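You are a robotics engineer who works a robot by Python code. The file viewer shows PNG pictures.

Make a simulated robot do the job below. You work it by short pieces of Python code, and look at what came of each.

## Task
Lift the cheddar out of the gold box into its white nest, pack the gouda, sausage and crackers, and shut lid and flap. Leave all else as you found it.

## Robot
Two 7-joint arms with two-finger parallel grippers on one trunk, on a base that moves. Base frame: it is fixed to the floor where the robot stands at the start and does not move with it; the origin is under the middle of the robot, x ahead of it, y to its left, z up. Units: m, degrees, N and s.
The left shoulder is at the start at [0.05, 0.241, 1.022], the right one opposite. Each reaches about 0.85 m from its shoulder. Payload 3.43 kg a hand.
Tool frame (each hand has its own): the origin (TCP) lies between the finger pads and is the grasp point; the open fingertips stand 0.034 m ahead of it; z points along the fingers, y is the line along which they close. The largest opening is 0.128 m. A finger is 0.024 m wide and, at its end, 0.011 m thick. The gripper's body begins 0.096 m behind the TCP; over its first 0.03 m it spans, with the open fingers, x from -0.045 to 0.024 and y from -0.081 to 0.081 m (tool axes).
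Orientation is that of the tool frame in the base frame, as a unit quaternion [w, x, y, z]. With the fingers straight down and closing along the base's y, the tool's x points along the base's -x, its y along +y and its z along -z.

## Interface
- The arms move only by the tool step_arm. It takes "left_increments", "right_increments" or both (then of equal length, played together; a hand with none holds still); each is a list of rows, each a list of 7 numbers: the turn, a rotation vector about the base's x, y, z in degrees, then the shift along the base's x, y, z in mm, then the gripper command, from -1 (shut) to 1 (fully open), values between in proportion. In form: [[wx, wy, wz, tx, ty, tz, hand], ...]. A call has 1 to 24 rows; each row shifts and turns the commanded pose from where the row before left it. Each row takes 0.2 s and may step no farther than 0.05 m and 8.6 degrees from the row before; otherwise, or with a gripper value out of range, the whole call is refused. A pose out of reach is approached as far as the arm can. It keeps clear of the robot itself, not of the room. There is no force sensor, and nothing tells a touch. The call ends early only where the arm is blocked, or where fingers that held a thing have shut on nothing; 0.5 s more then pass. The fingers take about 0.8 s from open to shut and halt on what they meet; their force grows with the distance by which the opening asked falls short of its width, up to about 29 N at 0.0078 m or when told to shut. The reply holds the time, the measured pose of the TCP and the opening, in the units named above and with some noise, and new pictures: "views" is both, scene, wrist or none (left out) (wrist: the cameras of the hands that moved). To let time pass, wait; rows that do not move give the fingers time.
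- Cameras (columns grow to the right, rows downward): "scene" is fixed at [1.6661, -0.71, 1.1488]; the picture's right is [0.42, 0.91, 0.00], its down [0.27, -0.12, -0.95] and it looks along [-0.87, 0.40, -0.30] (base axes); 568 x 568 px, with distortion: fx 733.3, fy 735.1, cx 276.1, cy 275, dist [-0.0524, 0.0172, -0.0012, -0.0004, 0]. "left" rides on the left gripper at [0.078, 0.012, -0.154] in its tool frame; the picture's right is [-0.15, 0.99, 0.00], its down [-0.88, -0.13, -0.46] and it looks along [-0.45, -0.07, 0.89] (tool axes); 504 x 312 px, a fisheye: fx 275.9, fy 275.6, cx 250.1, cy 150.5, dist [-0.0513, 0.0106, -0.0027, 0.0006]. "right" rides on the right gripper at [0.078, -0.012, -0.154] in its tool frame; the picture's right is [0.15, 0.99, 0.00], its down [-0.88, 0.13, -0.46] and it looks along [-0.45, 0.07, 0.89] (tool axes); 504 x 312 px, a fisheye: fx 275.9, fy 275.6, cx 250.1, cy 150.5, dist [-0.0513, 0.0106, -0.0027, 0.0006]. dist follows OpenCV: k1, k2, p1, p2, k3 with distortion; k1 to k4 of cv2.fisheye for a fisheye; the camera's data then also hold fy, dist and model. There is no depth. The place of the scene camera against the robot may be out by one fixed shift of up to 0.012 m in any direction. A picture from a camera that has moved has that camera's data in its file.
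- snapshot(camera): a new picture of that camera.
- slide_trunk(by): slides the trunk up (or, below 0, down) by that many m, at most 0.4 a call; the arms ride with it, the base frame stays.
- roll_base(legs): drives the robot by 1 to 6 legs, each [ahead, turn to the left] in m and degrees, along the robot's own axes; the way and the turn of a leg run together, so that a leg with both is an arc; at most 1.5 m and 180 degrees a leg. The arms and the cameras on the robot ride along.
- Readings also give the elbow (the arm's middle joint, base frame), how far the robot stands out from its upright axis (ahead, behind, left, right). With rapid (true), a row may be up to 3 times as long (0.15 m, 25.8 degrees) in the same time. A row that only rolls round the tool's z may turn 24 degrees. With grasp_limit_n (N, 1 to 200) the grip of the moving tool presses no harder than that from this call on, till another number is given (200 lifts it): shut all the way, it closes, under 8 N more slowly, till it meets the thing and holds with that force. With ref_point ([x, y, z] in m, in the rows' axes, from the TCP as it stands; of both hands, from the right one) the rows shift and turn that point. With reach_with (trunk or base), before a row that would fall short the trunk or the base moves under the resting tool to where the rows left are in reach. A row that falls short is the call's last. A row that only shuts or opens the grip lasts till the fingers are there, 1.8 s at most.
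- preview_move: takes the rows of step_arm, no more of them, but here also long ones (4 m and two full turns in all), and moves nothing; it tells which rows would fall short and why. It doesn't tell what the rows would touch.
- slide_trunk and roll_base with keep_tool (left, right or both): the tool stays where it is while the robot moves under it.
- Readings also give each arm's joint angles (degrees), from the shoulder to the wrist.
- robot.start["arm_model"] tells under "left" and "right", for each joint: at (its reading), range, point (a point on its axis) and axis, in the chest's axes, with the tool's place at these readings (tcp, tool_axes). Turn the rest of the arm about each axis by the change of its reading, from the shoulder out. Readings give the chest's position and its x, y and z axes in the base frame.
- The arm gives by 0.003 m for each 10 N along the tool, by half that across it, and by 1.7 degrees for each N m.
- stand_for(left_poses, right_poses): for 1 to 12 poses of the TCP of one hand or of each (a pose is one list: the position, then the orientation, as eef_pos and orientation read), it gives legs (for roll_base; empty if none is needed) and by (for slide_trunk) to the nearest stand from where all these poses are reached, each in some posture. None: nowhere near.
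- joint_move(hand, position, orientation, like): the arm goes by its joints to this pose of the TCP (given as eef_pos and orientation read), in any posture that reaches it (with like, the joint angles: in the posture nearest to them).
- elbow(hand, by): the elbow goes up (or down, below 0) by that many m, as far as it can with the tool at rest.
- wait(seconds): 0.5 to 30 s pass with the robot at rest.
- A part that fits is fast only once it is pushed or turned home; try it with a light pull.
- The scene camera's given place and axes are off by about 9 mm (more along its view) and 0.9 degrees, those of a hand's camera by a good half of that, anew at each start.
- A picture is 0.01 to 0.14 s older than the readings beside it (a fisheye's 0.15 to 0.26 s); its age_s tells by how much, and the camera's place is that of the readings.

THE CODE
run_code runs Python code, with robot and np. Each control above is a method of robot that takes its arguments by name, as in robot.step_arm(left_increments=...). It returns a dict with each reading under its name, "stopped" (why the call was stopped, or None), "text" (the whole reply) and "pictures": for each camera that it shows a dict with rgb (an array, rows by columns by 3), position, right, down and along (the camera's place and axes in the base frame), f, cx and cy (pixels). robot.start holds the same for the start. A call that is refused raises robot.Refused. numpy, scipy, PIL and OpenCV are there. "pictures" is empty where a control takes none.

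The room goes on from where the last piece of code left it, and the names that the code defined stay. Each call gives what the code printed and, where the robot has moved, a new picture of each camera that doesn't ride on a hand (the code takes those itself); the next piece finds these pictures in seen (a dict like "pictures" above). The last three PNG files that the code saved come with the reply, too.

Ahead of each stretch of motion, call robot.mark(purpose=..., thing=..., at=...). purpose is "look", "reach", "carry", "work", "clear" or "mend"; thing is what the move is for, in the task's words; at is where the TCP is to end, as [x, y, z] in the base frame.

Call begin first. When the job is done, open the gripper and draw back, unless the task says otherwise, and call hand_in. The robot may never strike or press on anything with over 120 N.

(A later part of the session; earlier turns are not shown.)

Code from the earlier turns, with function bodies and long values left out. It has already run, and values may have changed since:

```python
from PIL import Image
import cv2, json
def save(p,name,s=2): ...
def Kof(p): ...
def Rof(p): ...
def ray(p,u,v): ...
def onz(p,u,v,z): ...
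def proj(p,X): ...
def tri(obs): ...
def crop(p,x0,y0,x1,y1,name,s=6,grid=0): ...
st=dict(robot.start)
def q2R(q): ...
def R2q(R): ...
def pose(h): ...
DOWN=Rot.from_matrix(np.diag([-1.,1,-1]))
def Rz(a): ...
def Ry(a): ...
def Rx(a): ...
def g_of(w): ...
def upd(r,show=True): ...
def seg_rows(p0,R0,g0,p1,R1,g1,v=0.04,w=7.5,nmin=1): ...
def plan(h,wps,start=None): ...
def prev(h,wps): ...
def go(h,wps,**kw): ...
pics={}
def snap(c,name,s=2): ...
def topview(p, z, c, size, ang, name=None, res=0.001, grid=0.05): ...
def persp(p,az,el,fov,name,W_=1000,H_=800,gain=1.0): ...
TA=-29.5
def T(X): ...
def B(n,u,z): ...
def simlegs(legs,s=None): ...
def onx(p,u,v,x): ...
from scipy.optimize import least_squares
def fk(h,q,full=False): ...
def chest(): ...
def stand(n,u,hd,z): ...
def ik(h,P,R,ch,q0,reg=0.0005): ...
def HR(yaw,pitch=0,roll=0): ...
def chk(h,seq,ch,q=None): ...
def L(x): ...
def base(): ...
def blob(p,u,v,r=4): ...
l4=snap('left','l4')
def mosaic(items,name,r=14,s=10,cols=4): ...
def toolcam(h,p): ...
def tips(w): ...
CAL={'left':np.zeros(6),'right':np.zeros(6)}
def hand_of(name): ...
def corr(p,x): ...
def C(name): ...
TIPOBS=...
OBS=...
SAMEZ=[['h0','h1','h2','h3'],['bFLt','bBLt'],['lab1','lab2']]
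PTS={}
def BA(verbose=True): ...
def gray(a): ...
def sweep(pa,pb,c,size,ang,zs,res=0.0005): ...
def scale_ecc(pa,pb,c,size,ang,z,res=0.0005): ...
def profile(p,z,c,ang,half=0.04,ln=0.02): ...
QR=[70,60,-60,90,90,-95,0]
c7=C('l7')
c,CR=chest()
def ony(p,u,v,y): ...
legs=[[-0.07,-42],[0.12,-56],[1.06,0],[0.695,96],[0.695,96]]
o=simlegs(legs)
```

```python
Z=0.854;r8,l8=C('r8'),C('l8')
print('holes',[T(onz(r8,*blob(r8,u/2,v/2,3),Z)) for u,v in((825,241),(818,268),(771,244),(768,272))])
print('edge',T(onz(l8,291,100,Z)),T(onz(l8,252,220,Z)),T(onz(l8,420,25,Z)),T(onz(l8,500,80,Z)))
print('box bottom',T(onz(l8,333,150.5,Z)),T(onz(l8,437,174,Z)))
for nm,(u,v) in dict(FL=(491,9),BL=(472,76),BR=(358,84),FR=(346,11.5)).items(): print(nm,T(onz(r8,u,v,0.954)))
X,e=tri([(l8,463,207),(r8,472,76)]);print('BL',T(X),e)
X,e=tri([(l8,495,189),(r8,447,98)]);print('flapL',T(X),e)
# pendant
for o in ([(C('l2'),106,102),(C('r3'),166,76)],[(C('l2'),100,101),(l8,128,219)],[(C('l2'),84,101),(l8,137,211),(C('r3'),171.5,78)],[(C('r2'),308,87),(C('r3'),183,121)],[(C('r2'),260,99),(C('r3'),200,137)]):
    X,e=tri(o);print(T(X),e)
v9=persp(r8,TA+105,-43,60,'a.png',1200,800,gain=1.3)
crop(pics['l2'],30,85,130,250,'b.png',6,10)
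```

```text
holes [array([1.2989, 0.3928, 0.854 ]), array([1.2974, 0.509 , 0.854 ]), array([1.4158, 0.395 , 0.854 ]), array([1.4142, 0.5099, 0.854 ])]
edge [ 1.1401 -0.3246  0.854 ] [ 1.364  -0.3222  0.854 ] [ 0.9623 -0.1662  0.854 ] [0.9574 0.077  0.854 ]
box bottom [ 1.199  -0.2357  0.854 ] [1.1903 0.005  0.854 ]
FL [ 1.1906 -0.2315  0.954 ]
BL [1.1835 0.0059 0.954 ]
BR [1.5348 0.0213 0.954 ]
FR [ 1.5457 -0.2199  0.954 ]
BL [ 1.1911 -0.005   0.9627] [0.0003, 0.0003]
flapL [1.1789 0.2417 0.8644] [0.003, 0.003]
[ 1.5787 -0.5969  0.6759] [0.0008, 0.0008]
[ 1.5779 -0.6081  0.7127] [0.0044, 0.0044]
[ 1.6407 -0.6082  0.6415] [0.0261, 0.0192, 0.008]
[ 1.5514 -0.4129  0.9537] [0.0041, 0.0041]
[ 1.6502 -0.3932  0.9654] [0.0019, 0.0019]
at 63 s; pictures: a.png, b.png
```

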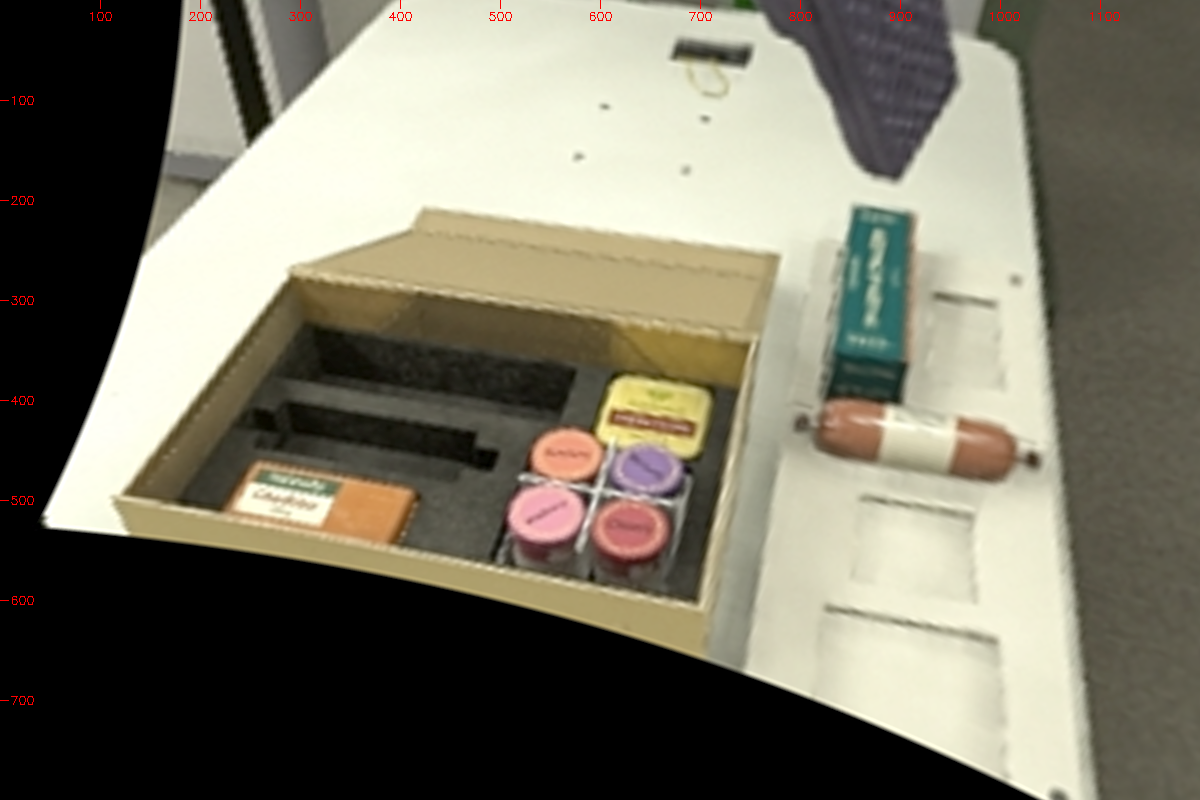

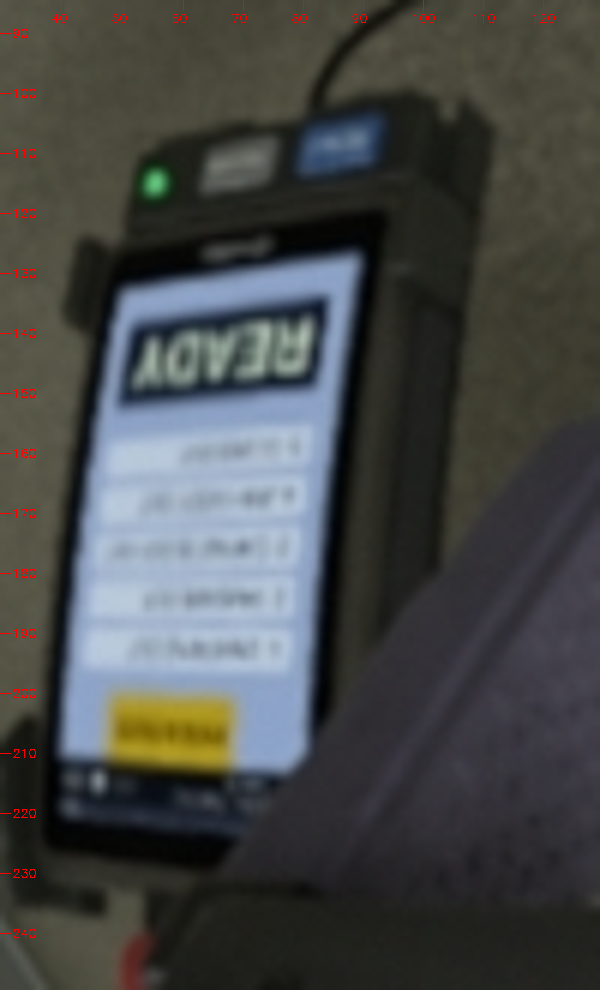

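```python
r3=C('r3');r2=C('r2')
for nm,o in dict(screwFR=[(r8,*blob(r8,301,113,3)),(r3,376,118)],screwNR=[(r8,251.5,2),(r3,249.5,126.3),(r2,238,106)]).items():
    X,e=tri(o);print(nm,T(X),e)
def tv(p,z,c,size,name,res=0.0005,gain=1.0,step=0.02,marks=(),rects=()):
    a=topview(p,z,B(*c,0),size,TA+90,res=res)
    if gain!=1:a=(255*(a/255.)**(1/gain)).astype(np.uint8)
    H_,W_=a.shape[:2];fx=lambda n:int(round(W_/2+(n-c[0])/res));fy=lambda u:int(round(H_/2-(u-c[1])/res))
    for n in np.arange(np.ceil((c[0]-size[0]/2)/step)*step,c[0]+size[0]/2,step):
        cv2.line(a,(fx(n),0),(fx(n),8),(255,0,0),1);cv2.putText(a,'%.2f'%n,(fx(n)-14,20),0,0.36,(255,0,0),1)
        for u in np.arange(np.ceil((c[1]-size[1]/2)/step)*step,c[1]+size[1]/2,step): cv2.circle(a,(fx(n),fy(u)),0,(0,200,255),-1)
    for u in np.arange(np.ceil((c[1]-size[1]/2)/step)*step,c[1]+size[1]/2,step): cv2.line(a,(0,fy(u)),(8,fy(u)),(255,0,0),1);cv2.putText(a,'%.2f'%u,(10,fy(u)+4),0,0.36,(255,0,0),1)
    for n,u in marks: cv2.drawMarker(a,(fx(n),fy(u)),(0,255,0),0,8,1)
    for r in rects: cv2.polylines(a,[np.array([(fx(n),fy(u)) for n,u in np.array(r)[:,:2]])],True,(0,255,0),1)
    if name: Image.fromarray(a).save(name)
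    return a
tv(r8,0.868,(1.66,0.02),(0.3,0.6),'a.png',0.0006,0.7);
```

```text
screwFR [1.7412 0.2572 0.8741] [0.0021, 0.0021]
screwNR [ 1.7502 -0.2374  0.8734] [0.0039, 0.002, 0.0024]
at 63 s; pictures: a.png
```

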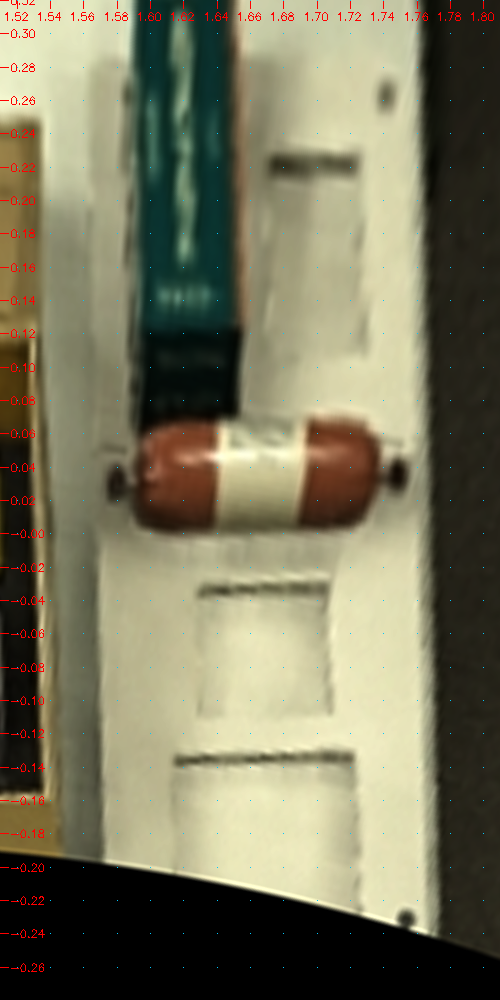

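```python
def f(x): return simlegs([[x[0],x[1]],[x[2],x[3]]])[-1]*[1,1,.01]-[1.305,-0.585,1.10]
s=least_squares(lambda x:np.r_[f(x),0.01*(x[0]-x[2]*0.6)],[0.1,-20,0.13,40]);x=s.x;legs=[[round(x[0],3),round(x[1],1)],[round(x[2],3),round(x[3],1)]];legs=[L(l) for l in legs];print(legs)
o=simlegs(legs)
def corner(o,x,y): h=np.radians(o[:,2]);return np.c_[o[:,0]+x*np.cos(h)-y*np.sin(h),o[:,1]+x*np.sin(h)+y*np.cos(h)]
for nm,(x,y) in dict(rk=(0.17,-0.19),lk=(0.17,0.19),rw=(0.09,-0.26),rh=(-0.2,-0.2)).items(): print(nm,corner(o,x,y).max(0),corner(o,x,y)[-1])
robot.mark(purpose='reach',thing='cheddar',at=L(B(1.30,-0.18,0.935)))
upd(robot.roll_base(legs=legs)); base()
snap('right','r9'); snap('left','l9')
```

```text
[[0.086, -26.2], [0.143, 47.8]]
rk [ 1.5432 -0.3608] [ 1.4253 -0.3608]
lk [ 1.2067 -0.4732] [ 1.0682 -0.4908]
rw [ 1.5845 -0.4121] [ 1.5185 -0.4121]
rh [ 1.5613 -0.7051] [ 1.5613 -0.7051]
t 71.3 stopped stopped in leg 2: the robot was blocked (the scanner: something stands in the base's way); the commanded pose is now the measured one
left [0.81, -0.7325, 1.0686] [-0.002, -0.061, 0.998, -0.001] w 0.0505 q [115.2, 40.2, -92.8, 105.9, 112.4, -97.8, 1.3] elb [0.5203, -0.7819, 1.258]
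right [1.3042, -0.8989, 1.3504] [0.297, -0.383, 0.864, 0.133] w 0.128 q [4.6, 137.6, 39.4, 94.1, 116.6, -93.5, 51.1] elb [1.2759, -1.2621, 1.3905]
base [0.843, -1.1731, 72.7] chest [0.8411, -1.1716, 1.1519]
base T [ 1.3114 -0.6059] 102.2 chest T [ 1.309  -0.6055  1.1519] 101.98190833954772 [0.48, 0.28, 0.486, 0.516]
at 71 s; pictures: scene, r9.png, l9.png
```

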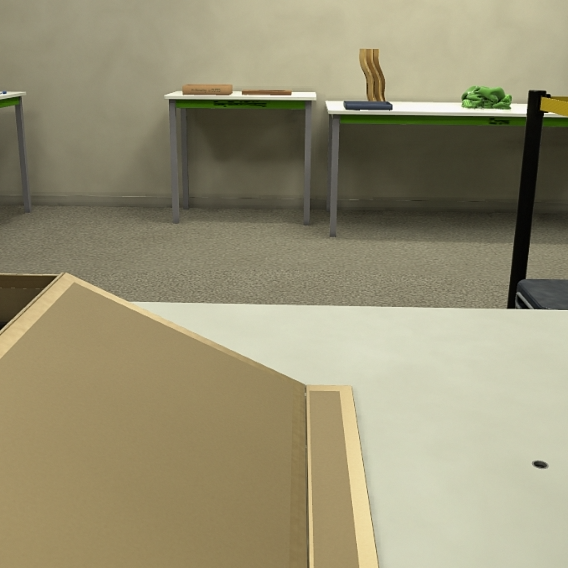

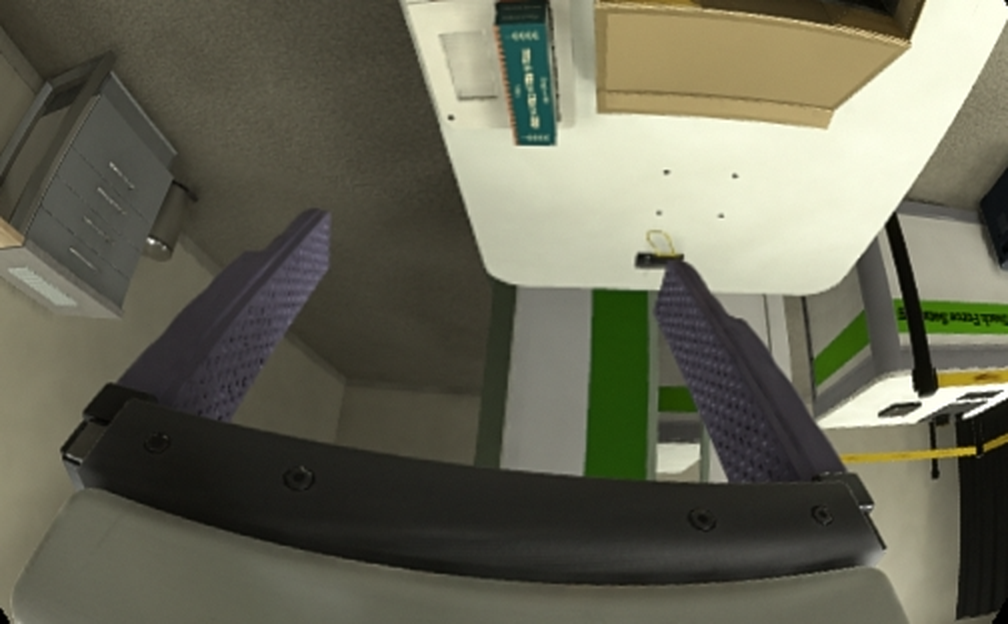

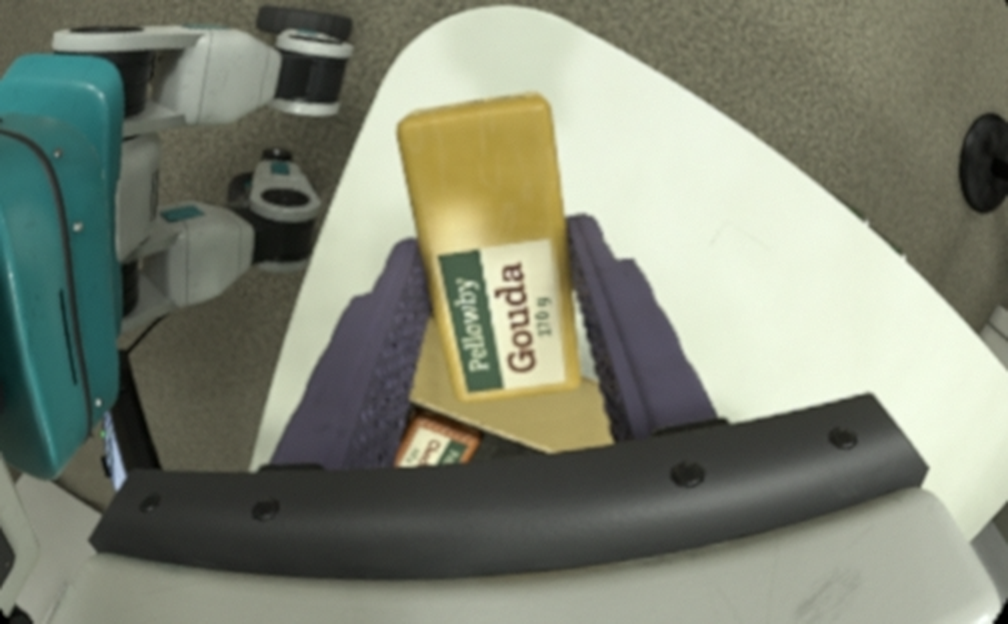

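```python
ch=chest();BY=92.0
def tcp_for(c,R,d=0.027): return T(B(*c)-R.apply([0,0,d]))
for t in(18,22,26):
    print(t);chk('right',[('above',(1.34,-0.18,1.04),HR(BY+90,t)),('slot',tcp_for((1.31,-0.18,0.908),HR(BY+90,t)),HR(BY+90,t)),('overnest',tcp_for((1.70,0.155,0.97),HR(BY,t)),HR(BY,t)),('nest',tcp_for((1.70,0.155,0.885),HR(BY,t)),HR(BY,t))],ch,QR)
for t in(22,26):
    prev('right',[dict(p=B(1.34,-0.18,1.04),R=HR(BY+90,t)),dict(p=B(*tcp_for((1.31,-0.18,0.908),HR(BY+90,t)))),dict(p=B(1.32,-0.18,1.03)),dict(p=B(*tcp_for((1.70,0.155,0.97),HR(BY,t))),R=HR(BY,t)),dict(p=B(*tcp_for((1.70,0.155,0.885),HR(BY,t))))])
```

```text
18
above        [ 81  42 -57 113  98 -99  -8] err 0.000 0.0 elbow [ 1.67 -0.23  1.13]
slot         [ 70  41 -65 116  84 -89 -10] err 0.000 0.0 elbow [ 1.67 -0.24  1.08]
overnest     [ 93  38 -70  21  73 -82  -8] err 0.000 0.1 elbow [ 1.65 -0.22  1.17]
nest         [ 83  40 -69  25  74 -74  -6] err 0.000 0.0 elbow [ 1.66 -0.22  1.13]
22
above        [ 79  44 -55 115  98 -96 -10] err 0.000 0.0 elbow [ 1.69 -0.24  1.12]
slot         [ 67  44 -63 117  85 -85 -12] err 0.000 0.0 elbow [ 1.69 -0.25  1.07]
overnest     [ 88  46 -65  37  70 -81  -1] err 0.000 0.0 elbow [ 1.69 -0.24  1.15]
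nest         [ 78  46 -65  39  72 -72   0] err 0.000 0.0 elbow [ 1.7  -0.24  1.11]
26
above        [ 77  47 -54 116  99 -92 -11] err 0.000 0.0 elbow [ 1.7  -0.25  1.11]
slot         [ 64  47 -61 118  86 -81 -15] err 0.000 0.0 elbow [ 1.7  -0.26  1.06]
overnest     [ 84  50 -61  48  69 -79   4] err 0.000 0.0 elbow [ 1.71 -0.25  1.14]
nest         [ 74  51 -61  48  70 -69   4] err 0.000 0.0 elbow [ 1.72 -0.26  1.1 ]
right hand would fall short: row 5 (row 5: joint 1, 2, 5 at its end (1 is at the shoulder); short by 0.033 m and 0.0 degrees; another posture of the arm reaches the last pose; with reach_with the robot looks for a place from which the rows are in reach)
every row is in reach
at 71 s; pictures: scene
```

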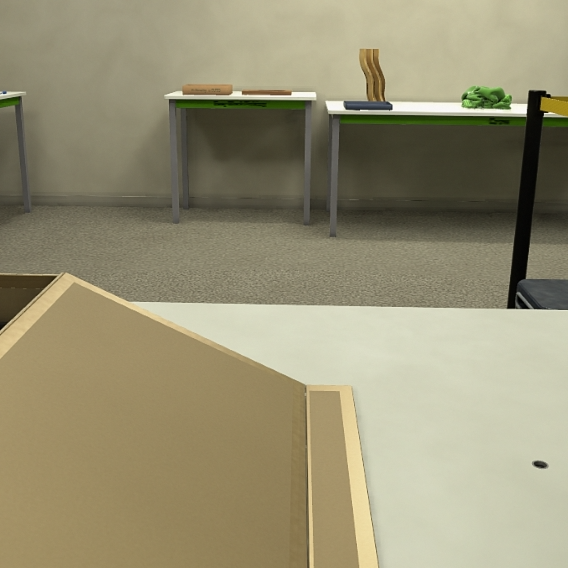

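```python
Rc=HR(BY+90,20);Ph=B(1.335,-0.18,1.05)
q1=ik('right',Ph,Rc,ch,[88,45,-72,113,105,-92,-5])[0];print(q1)
q0=np.array(st['right_joint angles']);c,CR=ch
for s in np.linspace(0,1,11):
    P,Rt,pts=fk('right',q0+(q1-q0)*s,True);print(round(s,1),T(c+CR@P),T(c+CR@pts[5]),T(c+CR@pts[3]))
print(T(pose('left')[0]))
```

```text
[ 91.231   45.43   -68.2902 113.0361 103.6311 -90.6398  -9.7812]
0.0 [ 1.5772 -0.1399  1.3496] [ 1.5457 -0.2816  1.5356] [ 1.7306 -0.4686  1.3899]
0.1 [ 1.6458 -0.143   1.3217] [ 1.6279 -0.2786  1.514 ] [ 1.7724 -0.4855  1.3506]
0.2 [ 1.6888 -0.1432  1.2769] [ 1.6932 -0.2706  1.4756] [ 1.8048 -0.4908  1.3041]
0.3 [ 1.7023 -0.1376  1.2241] [ 1.735  -0.2542  1.4267] [ 1.8266 -0.4833  1.255 ]
0.4 [ 1.6866 -0.127   1.1727] [ 1.7496 -0.2293  1.3758] [ 1.8369 -0.4631  1.2082]
0.5 [ 1.6454 -0.1154  1.1298] [ 1.7361 -0.1992  1.3309] [ 1.8356 -0.4318  1.1684]
0.6 [ 1.5858 -0.1084  1.0991] [ 1.6973 -0.17    1.2978] [ 1.8232 -0.3924  1.1394]
0.7 [ 1.5163 -0.1107  1.0802] [ 1.6383 -0.1486  1.2786] [ 1.8007 -0.3489  1.124 ]
0.8 [ 1.4461 -0.1248  1.0692] [ 1.5664 -0.1411  1.2715] [ 1.7698 -0.3057  1.1235]
0.9 [ 1.3835 -0.1495  1.0607] [ 1.4896 -0.1508  1.2715] [ 1.7322 -0.2673  1.1375]
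1.0 [ 1.335 -0.18   1.05 ] [ 1.4157 -0.1772  1.2718] [ 1.6898 -0.2378  1.1642]
[ 1.0657 -0.2387  1.0686]
at 71 s; pictures: none, as the robot has not moved
```

```python
robot.mark(purpose='reach',thing='cheddar',at=L(B(1.31,-0.18,0.935)))
upd(robot.joint_move(hand='right',position=L(Ph),orientation=R2q(Rc),like=L(q1)));base()
```

```text
t 75.1 stopped None
left [0.81, -0.7325, 1.0686] [-0.002, -0.061, 0.998, -0.001] w 0.0505 q [114.9, 40.3, -92.5, 106.0, 112.1, -97.9, 1.4] elb [0.5203, -0.7813, 1.2553]
right [1.0739, -0.8141, 1.0494] [-0.041, 0.957, -0.233, -0.169] w 0.128 q [89.1, 44.9, -66.0, 113.3, 102.4, -91.9, -9.5] elb [1.3551, -1.0365, 1.1579]
base [0.843, -1.1731, 72.7] chest [0.8403, -1.1717, 1.1543]
base T [ 1.3114 -0.6059] 102.2 chest T [ 1.3083 -0.606   1.1543] 101.98190833954772 [0.492, 0.28, 0.486, 0.515]
at 75 s; pictures: scene
```

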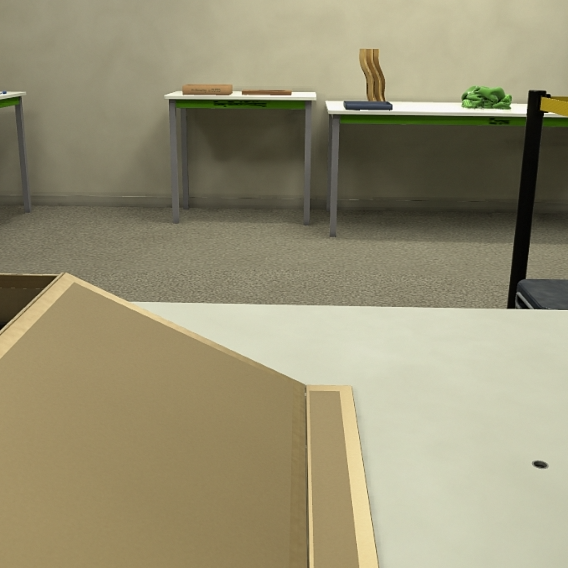

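```python
snap('right','r10'); snap('left','l10');print(T(pose('right')[0]))
tv(C('r10'),0.905,(1.33,-0.115),(0.36,0.30),'a.png',0.0004,1.8);
```

```text
[ 1.3356 -0.1797  1.0494]
at 75 s; pictures: r10.png, l10.png, a.png
```

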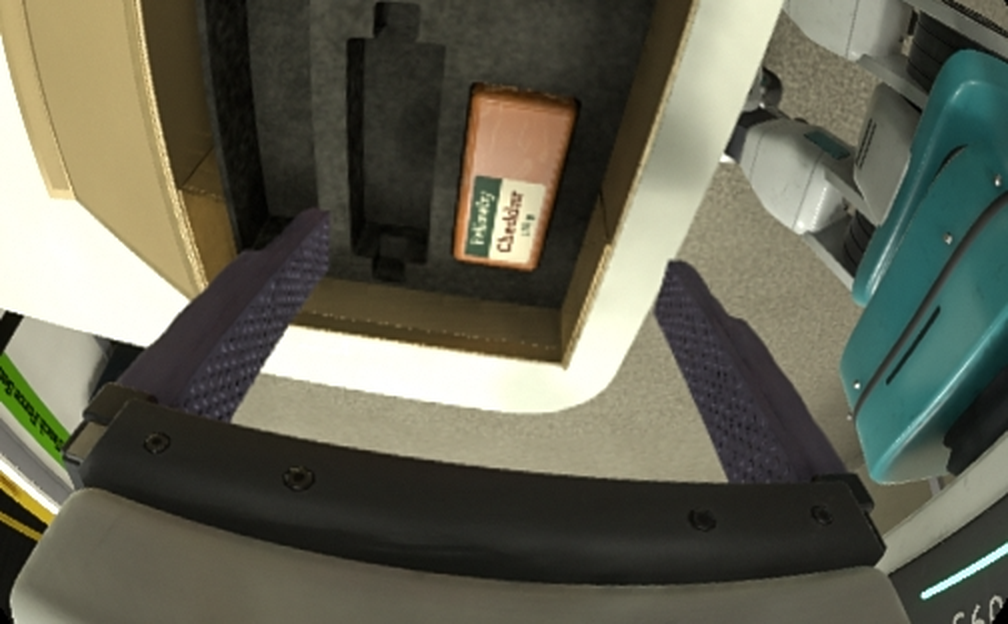

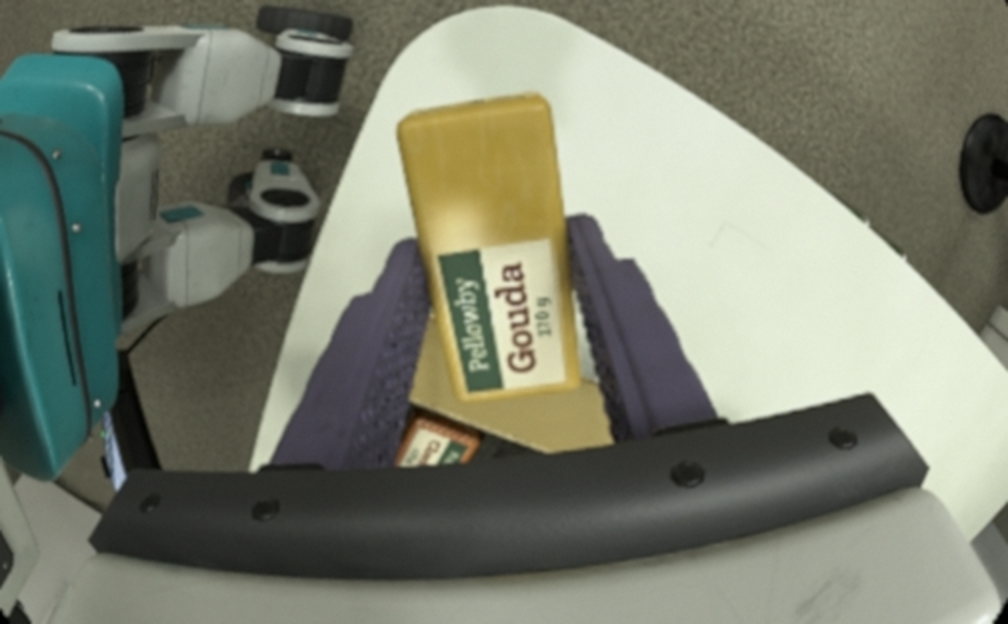

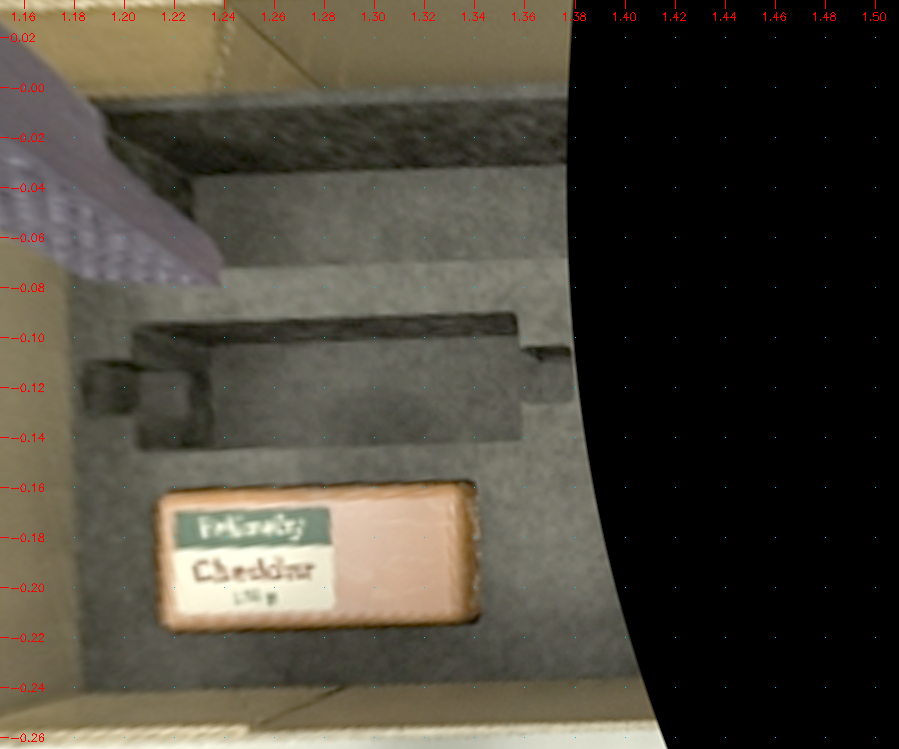

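```python
def cropg(p,x0,y0,x1,y1,name,s=6,grid=10,gain=1.7):
    q=dict(p);q['rgb']=(255*(p['rgb']/255.)**(1/gain)).astype(np.uint8);crop(q,x0,y0,x1,y1,name,s,grid)
cropg(pics['r10'],150,0,320,195,'a.png',6)
cropg(pics['l10'],190,175,320,240,'b.png',8)
cropg(pics['r8'],340,0,500,110,'c.png',7)
```

```text
at 75 s; pictures: a.png, b.png, c.png
```

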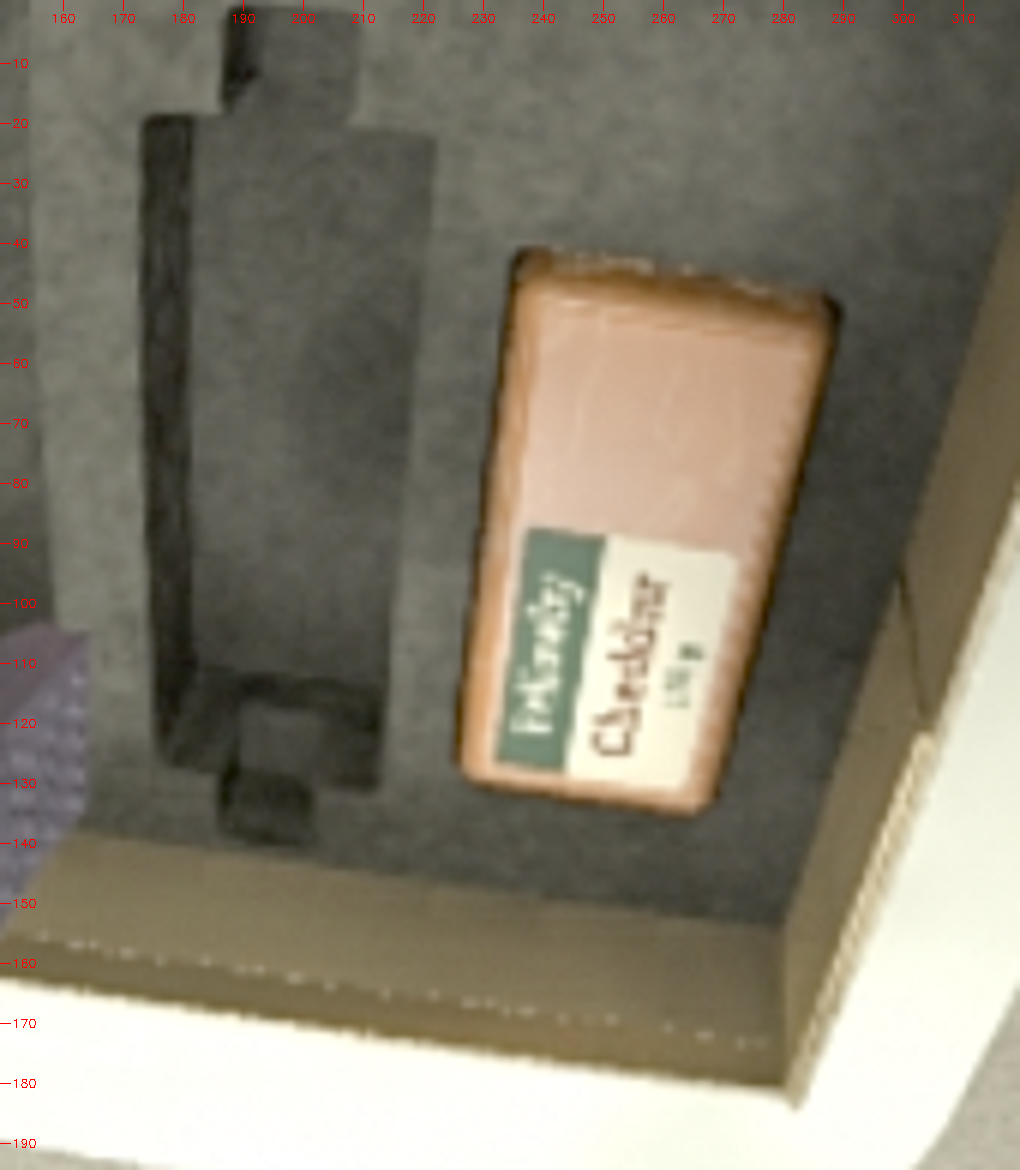

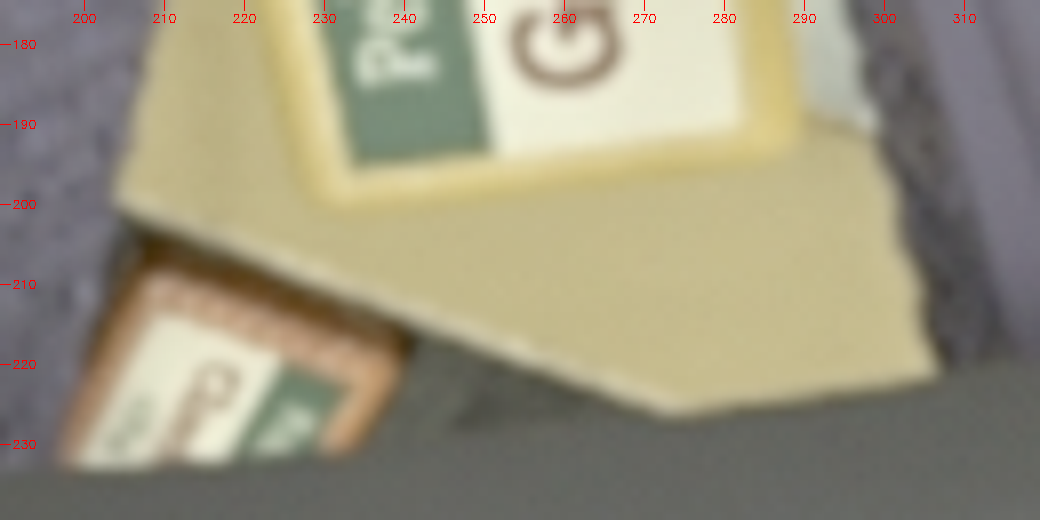

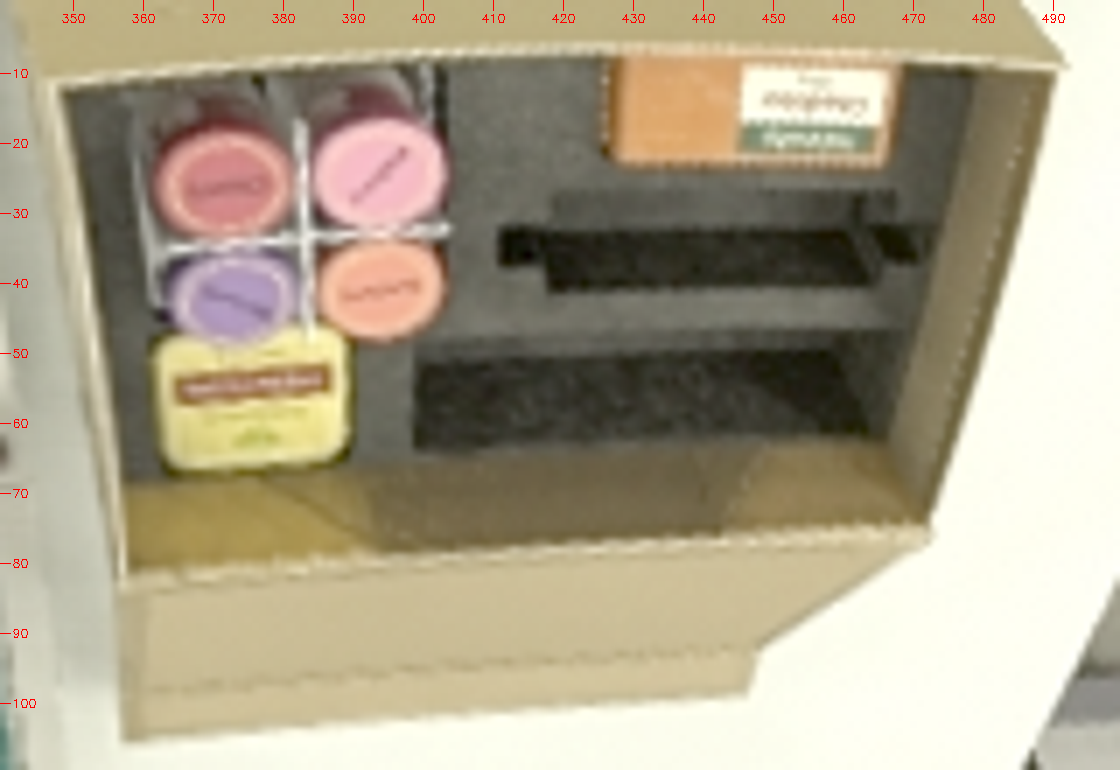

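```python
def add(n,*obs,s=0.6):
    for pn,u,v in obs: OBS.append((pn,n,u,v,s))
add('cA',('r10',231.6,126.7),('l10',233.8,223.2),('r8',463.9,21.3))
add('cB',('r10',243.5,128.3),('l10',224.8,219.5),('r8',464.9,17.4))
add('cC',('r10',263.8,131.3),('l10',209.3,213.3))
add('cD',('r10',237,87.2),('r8',445.2,21.7));add('cE',('r10',250.5,88.7),('r8',445.5,17.6))
add('sA',('r10',173,18.5),('r8',417.3,41.7));add('sB',('r10',222.3,21.8),('r8',418.5,27));add('sC',('r10',212.8,131.8),('r8',467.8,26.5));add('sD',('r10',176.3,127.2),('r8',464.8,40.7));add('sE',('r10',187.3,.3),('r8',410.5,38))
add('bFLt',('r10',282.7,184.5),('r8',492.3,9.3),s=1)
for i,(a,b) in enumerate(zip(((825,241),(818,268),(771,244),(768,272)),((735,176),(721,215),(666,172),(659,212)))):
    add('h%d'%i,('r8',*blob(pics['r8'],a[0]/2,a[1]/2,3)),('r9',*blob(pics['r9'],b[0]/2,b[1]/2,3)),s=.4)
SAMEZ+= [['cA','cB','cC','cD','cE'],['sA','sB','sC','sD','sE']]
PC={}
def C(name):
    p=corr(pics[name],CAL[hand_of(name)]);return corr(p,PC[name]) if name in PC else p
def BA(show=None):
    names=sorted({o[1] for o in OBS});X0=[tri([(C(o[0]),o[2],o[3]) for o in OBS if o[1]==n])[0] for n in names];pn_=sorted({o[0] for o in OBS});k=15+6*len(pn_)
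    OBS.sort(key=lambda o:o[0]);grp={n:[o for o in OBS if o[0]==n] for n in pn_}
    def f(x):
        cal={'left':x[:6],'right':x[6:12]};pc=x[15:k].reshape(-1,6);r=[x[:3]/.003,x[3:6]/.006,x[6:9]/.003,x[9:12]/.006,x[12:15]/.0007,(pc/np.array([.0009]*3+[.0035]*3)).ravel()];P=dict(zip(names,x[k:].reshape(-1,3)))
        for h,w,uv in TIPOBS:
            t=tips(w+x[12]);t[:,0]+=np.sign(t[:,0])*x[13];t[:,2]+=x[14];r.append((proj(corr(toolcam(h,l4),cal[h]),t)-np.array(uv)).ravel()/.6)
        for g in SAMEZ: z=np.array([P[n][2] for n in g]);r.append((z-z.mean())/.0003)
        for n,c_ in zip(pn_,pc):
            cc=corr(corr(pics[n],cal[hand_of(n)]),c_);g=grp[n];r.append(((proj(cc,[P[o[1]] for o in g])-[o[2:4] for o in g])/np.array([o[4] for o in g])[:,None]).ravel())
        return np.concatenate(r)
    s=least_squares(f,np.r_[CAL['left'],CAL['right'],0,0,0,np.zeros(6*len(pn_)),np.ravel(X0)],x_scale=0.003,loss='soft_l1',f_scale=2,max_nfev=15);x=s.x
    CAL['left'],CAL['right']=x[:6],x[6:12];PTS.update(zip(names,x[k:].reshape(-1,3)));PC.update(zip(pn_,x[15:k].reshape(-1,6)))
    print('cal',x[:3]*1e3,np.degrees(x[3:6]),x[6:9]*1e3,np.degrees(x[9:12]),x[12:15]*1e3,'rms',np.sqrt(np.mean(s.fun**2)))
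    for o,r in zip(OBS,s.fun[-2*len(OBS):].reshape(-1,2)):
        if np.abs(r).max()>2.5: print('outlier',o,r*o[4])
    for n in names:
        if show is None or n[0] in show: print(n,T(PTS[n]))
BA()
```

```text
cal [1.2991 1.2314 2.3461] [-0.0729 -0.166   0.1393] [ 3.4893 -0.7842 -0.622 ] [ 0.0003 -0.3604 -0.2829] [ 1.0845 -0.5891 -0.2475] rms 0.40164175745432507
bBLt [ 1.1855 -0.0081  0.9653]
bFLt [ 1.1954 -0.2422  0.9653]
cA [ 1.2437 -0.169   0.9294]
cB [ 1.244  -0.183   0.9294]
cC [ 1.2445 -0.207   0.9294]
cD [ 1.2997 -0.167   0.9294]
cE [ 1.3008 -0.1809  0.9295]
h0 [1.2988 0.3844 0.8583]
h1 [1.296  0.5007 0.8583]
h2 [1.4151 0.3872 0.8583]
h3 [1.4123 0.5034 0.8583]
lab1 [1.1784 0.6461 0.8891]
lab2 [1.2116 0.6929 0.8891]
sA [ 1.3649 -0.094   0.9219]
sB [ 1.3672 -0.1422  0.9219]
sC [ 1.2229 -0.1471  0.9219]
sD [ 1.2209 -0.0999  0.9219]
sE [ 1.3853 -0.1068  0.9219]
at 75 s; pictures: none, as the robot has not moved
```

```python
a=blob(pics['r8'],301,113,3);b=blob(pics['r9'],225.3,58.5,4);print(T(tri([(C('r8'),*a),(C('r9'),*b)])[0]),T(tri([(C('r8'),*a),(C('r9'),*b),(C('r3'),376,118)])[0]))
A=[tv(C(n),0.874,(1.67,0.17),(0.22,0.28),None,0.0004,0.6) for n in('r8','r9')];Image.fromarray(np.hstack(A)).save('a.png')
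tv(C('r10'),0.922,(1.29,-0.17),(0.2,0.16),'b.png',0.0002,1.8,0.01)
for off in(0.03,0.038):
  for t in(9,11,13,15):
    R1=HR(BY+90,7);R2=HR(BY,t);print(off,t,end=' ')
    prev('right',[dict(p=B(1.33,-0.185,1.03),R=R1),dict(p=B(*tcp_for((1.70,0.16-off,0.95),R2,.031)),R=R2),dict(p=B(*tcp_for((1.70,0.16-off,0.892),R2,.031)))])
```

```text
[1.7397 0.2602 0.8694] [1.7393 0.2575 0.8734]
0.03 9 right hand would fall short: row 2, 3 (row 2: the arm is stretched; short by 0.011 m and 2.0 degrees; no clear posture reaches the last pose from here; it does with the base 0.1 m ahead and 0.0 to the left; it does with the tool turned by [13.0, -7.0, 0.0] degrees about the base axes; with reach_with the robot looks for a place from which the rows are in reach)
0.03 11 every row is in reach
0.03 13 every row is in reach
0.03 15 every row is in reach
0.038 9 every row is in reach
0.038 11 every row is in reach
0.038 13 every row is in reach
0.038 15 every row is in reach
at 75 s; pictures: scene, a.png, b.png
```

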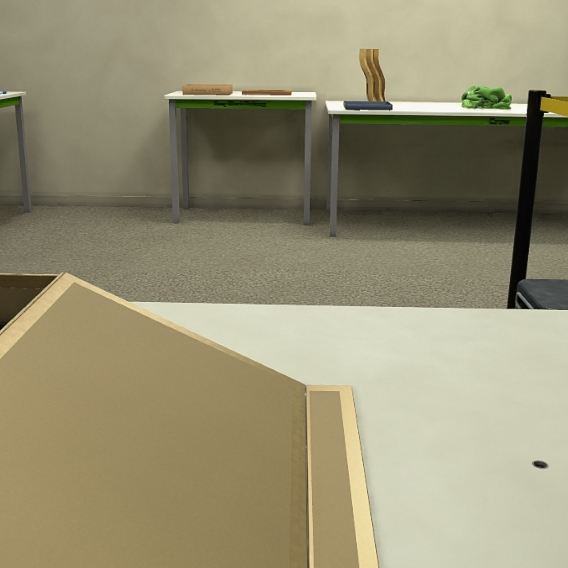

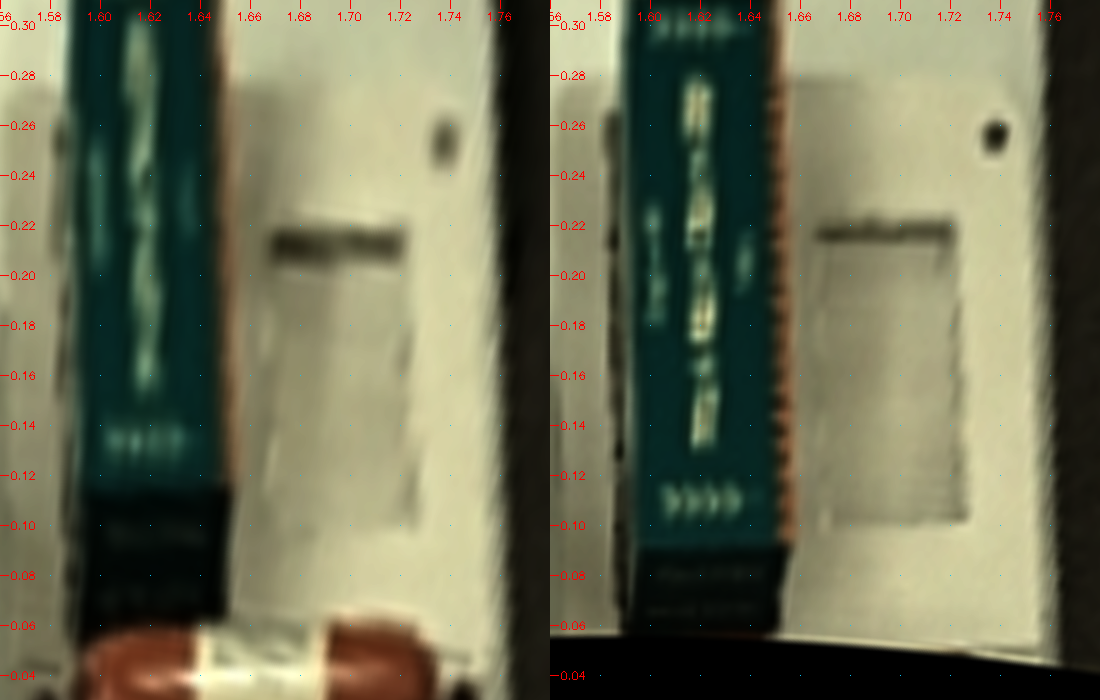

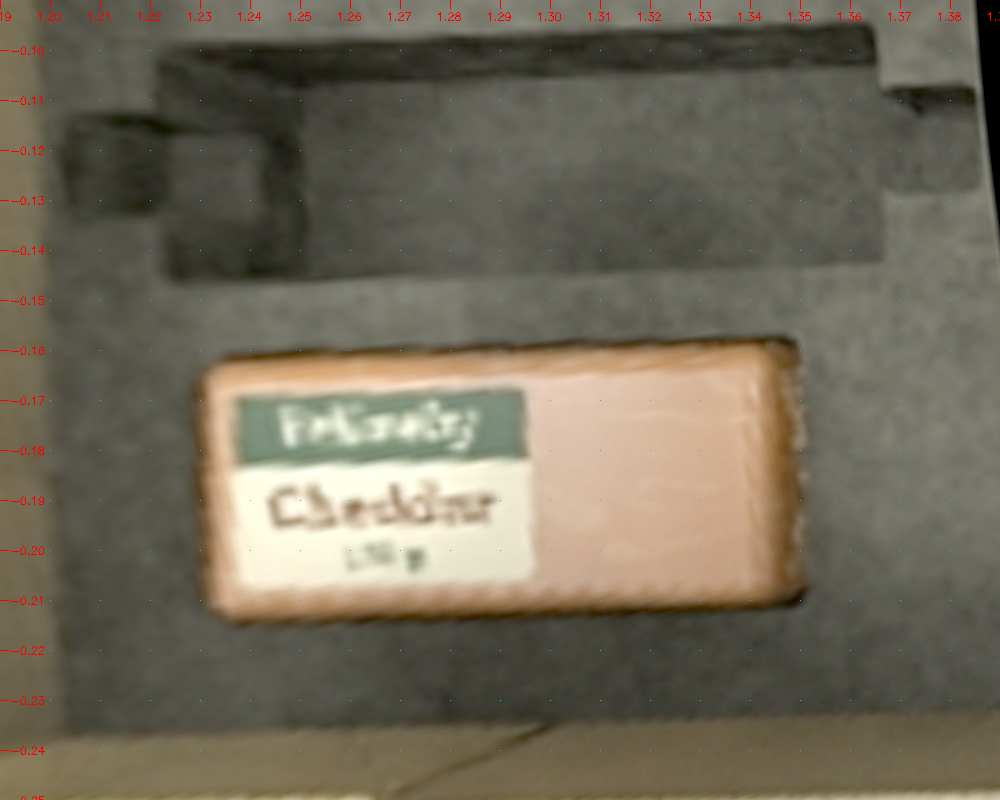

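```python
def tip2tcp(c,R): return B(*c)-R.apply([0,0,0.034])
def tip(h): P,R=pose(h);return T(P+R.apply([0,0,0.034]))
def ypr(h):
    R=(Rz(-TA)*pose(h)[1]*DOWN.inv()).as_euler('ZYX',degrees=True);return np.array([R[0],-R[1],R[2]])
Rc=HR(BY+90,6)
robot.mark(purpose='reach',thing='cheddar',at=L(tip2tcp((1.325,-0.185,0.9235),Rc)))
go('right',[dict(p=tip2tcp((1.325,-0.1845,0.972),Rc),R=Rc,g=g_of(0.060),n=3)]);print(tip('right'),ypr('right'))
```

```text
t 76.0 stopped None
left [0.8098, -0.7322, 1.0685] [-0.002, -0.061, 0.998, -0.001] w 0.0505 q [114.9, 40.3, -92.6, 106.0, 112.1, -97.9, 1.4] elb [0.5197, -0.7794, 1.2583]
right [1.0648, -0.8132, 1.007] [-0.013, 0.969, -0.24, -0.05] w 0.0605 q [90.5, 35.4, -74.0, 110.5, 96.6, -99.2, -3.7] elb [1.3207, -0.9941, 1.1608]
base [0.843, -1.1731, 72.7] chest [0.84, -1.1713, 1.1544]
[ 1.3237 -0.1835  0.9732] [-178.3184    5.9246   -0.0688]
at 76 s; pictures: scene
```

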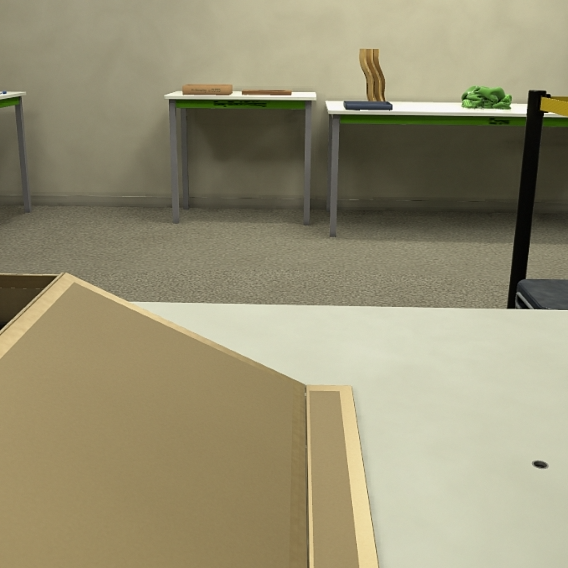

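```python
snap('right','r11');snap('left','l11')
def refine(n,src,dst,half=0.008,res=0.0004,search=0.006):
    # locate point n (seen in src) in picture dst through horizontal-plane patches
    o=[o for o in OBS if o[0]==src and o[1]==n][0];X=onz(C(src),o[2],o[3],PTS[n][2])
    a=gray(topview(C(src),X[2],X,(2*half,2*half),TA+90,res=res));b=gray(topview(C(dst),X[2],X,(2*half+2*search,)*2,TA+90,res=res))
    m=cv2.matchTemplate(b,a,cv2.TM_CCOEFF_NORMED);m2=cv2.resize(m,None,fx=5,fy=5,interpolation=cv2.INTER_CUBIC);i,j=np.unravel_index(m2.argmax(),m2.shape)
    dj=((j-2)/5+a.shape[1]/2-b.shape[1]/2)*res;di=((i-2)/5+a.shape[0]/2-b.shape[0]/2)*res
    return proj(C(dst),X+B(dj,-di,0))[0],m2.max(),(dj,-di)
def track(names,src,dst,thr=0.85,**kw):
    it=[]
    for n in names:
        uv,sc,d=refine(n,src,dst,**kw);print(n,uv,round(float(sc),3),np.array(d)*1e3)
        if sc>thr and 3<uv[0]<500 and 3<uv[1]<308: OBS[:]=[o for o in OBS if o[:2]!=(dst,n)];add(n,(dst,*uv),s=0.4);it.append((pics[dst],*uv))
    return it
it=track(['cA','cB','cC','cD','cE','sA','sB','sC','sD'],'r10','r11')
tv(C('r11'),0.922,(1.29,-0.17),(0.2,0.16),'b.png',0.0002,1.8,0.01);
```

```text
cA [221.4927 171.9215] 0.37 [ 6.16 -1.04]
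cB [234.3077 173.4981] 0.517 [ 6.16 -0.16]
cC [257.2223 176.4946] 0.828 [6.16 0.32]
cD [226.6069 122.8933] 0.964 [ 6.16 -0.64]
cE [241.163  124.2482] 0.954 [6.16 0.16]
sA [158.0251  44.3517] 0.996 [ 4.16 -2.32]
sB [210.1143  47.722 ] 0.954 [ 3.92 -1.04]
sC [203.1443 183.9155] 0.355 [ 0.08 -4.64]
sD [153.6614 172.3674] 0.445 [6.16 5.68]
at 76 s; pictures: r11.png, l11.png, b.png
```

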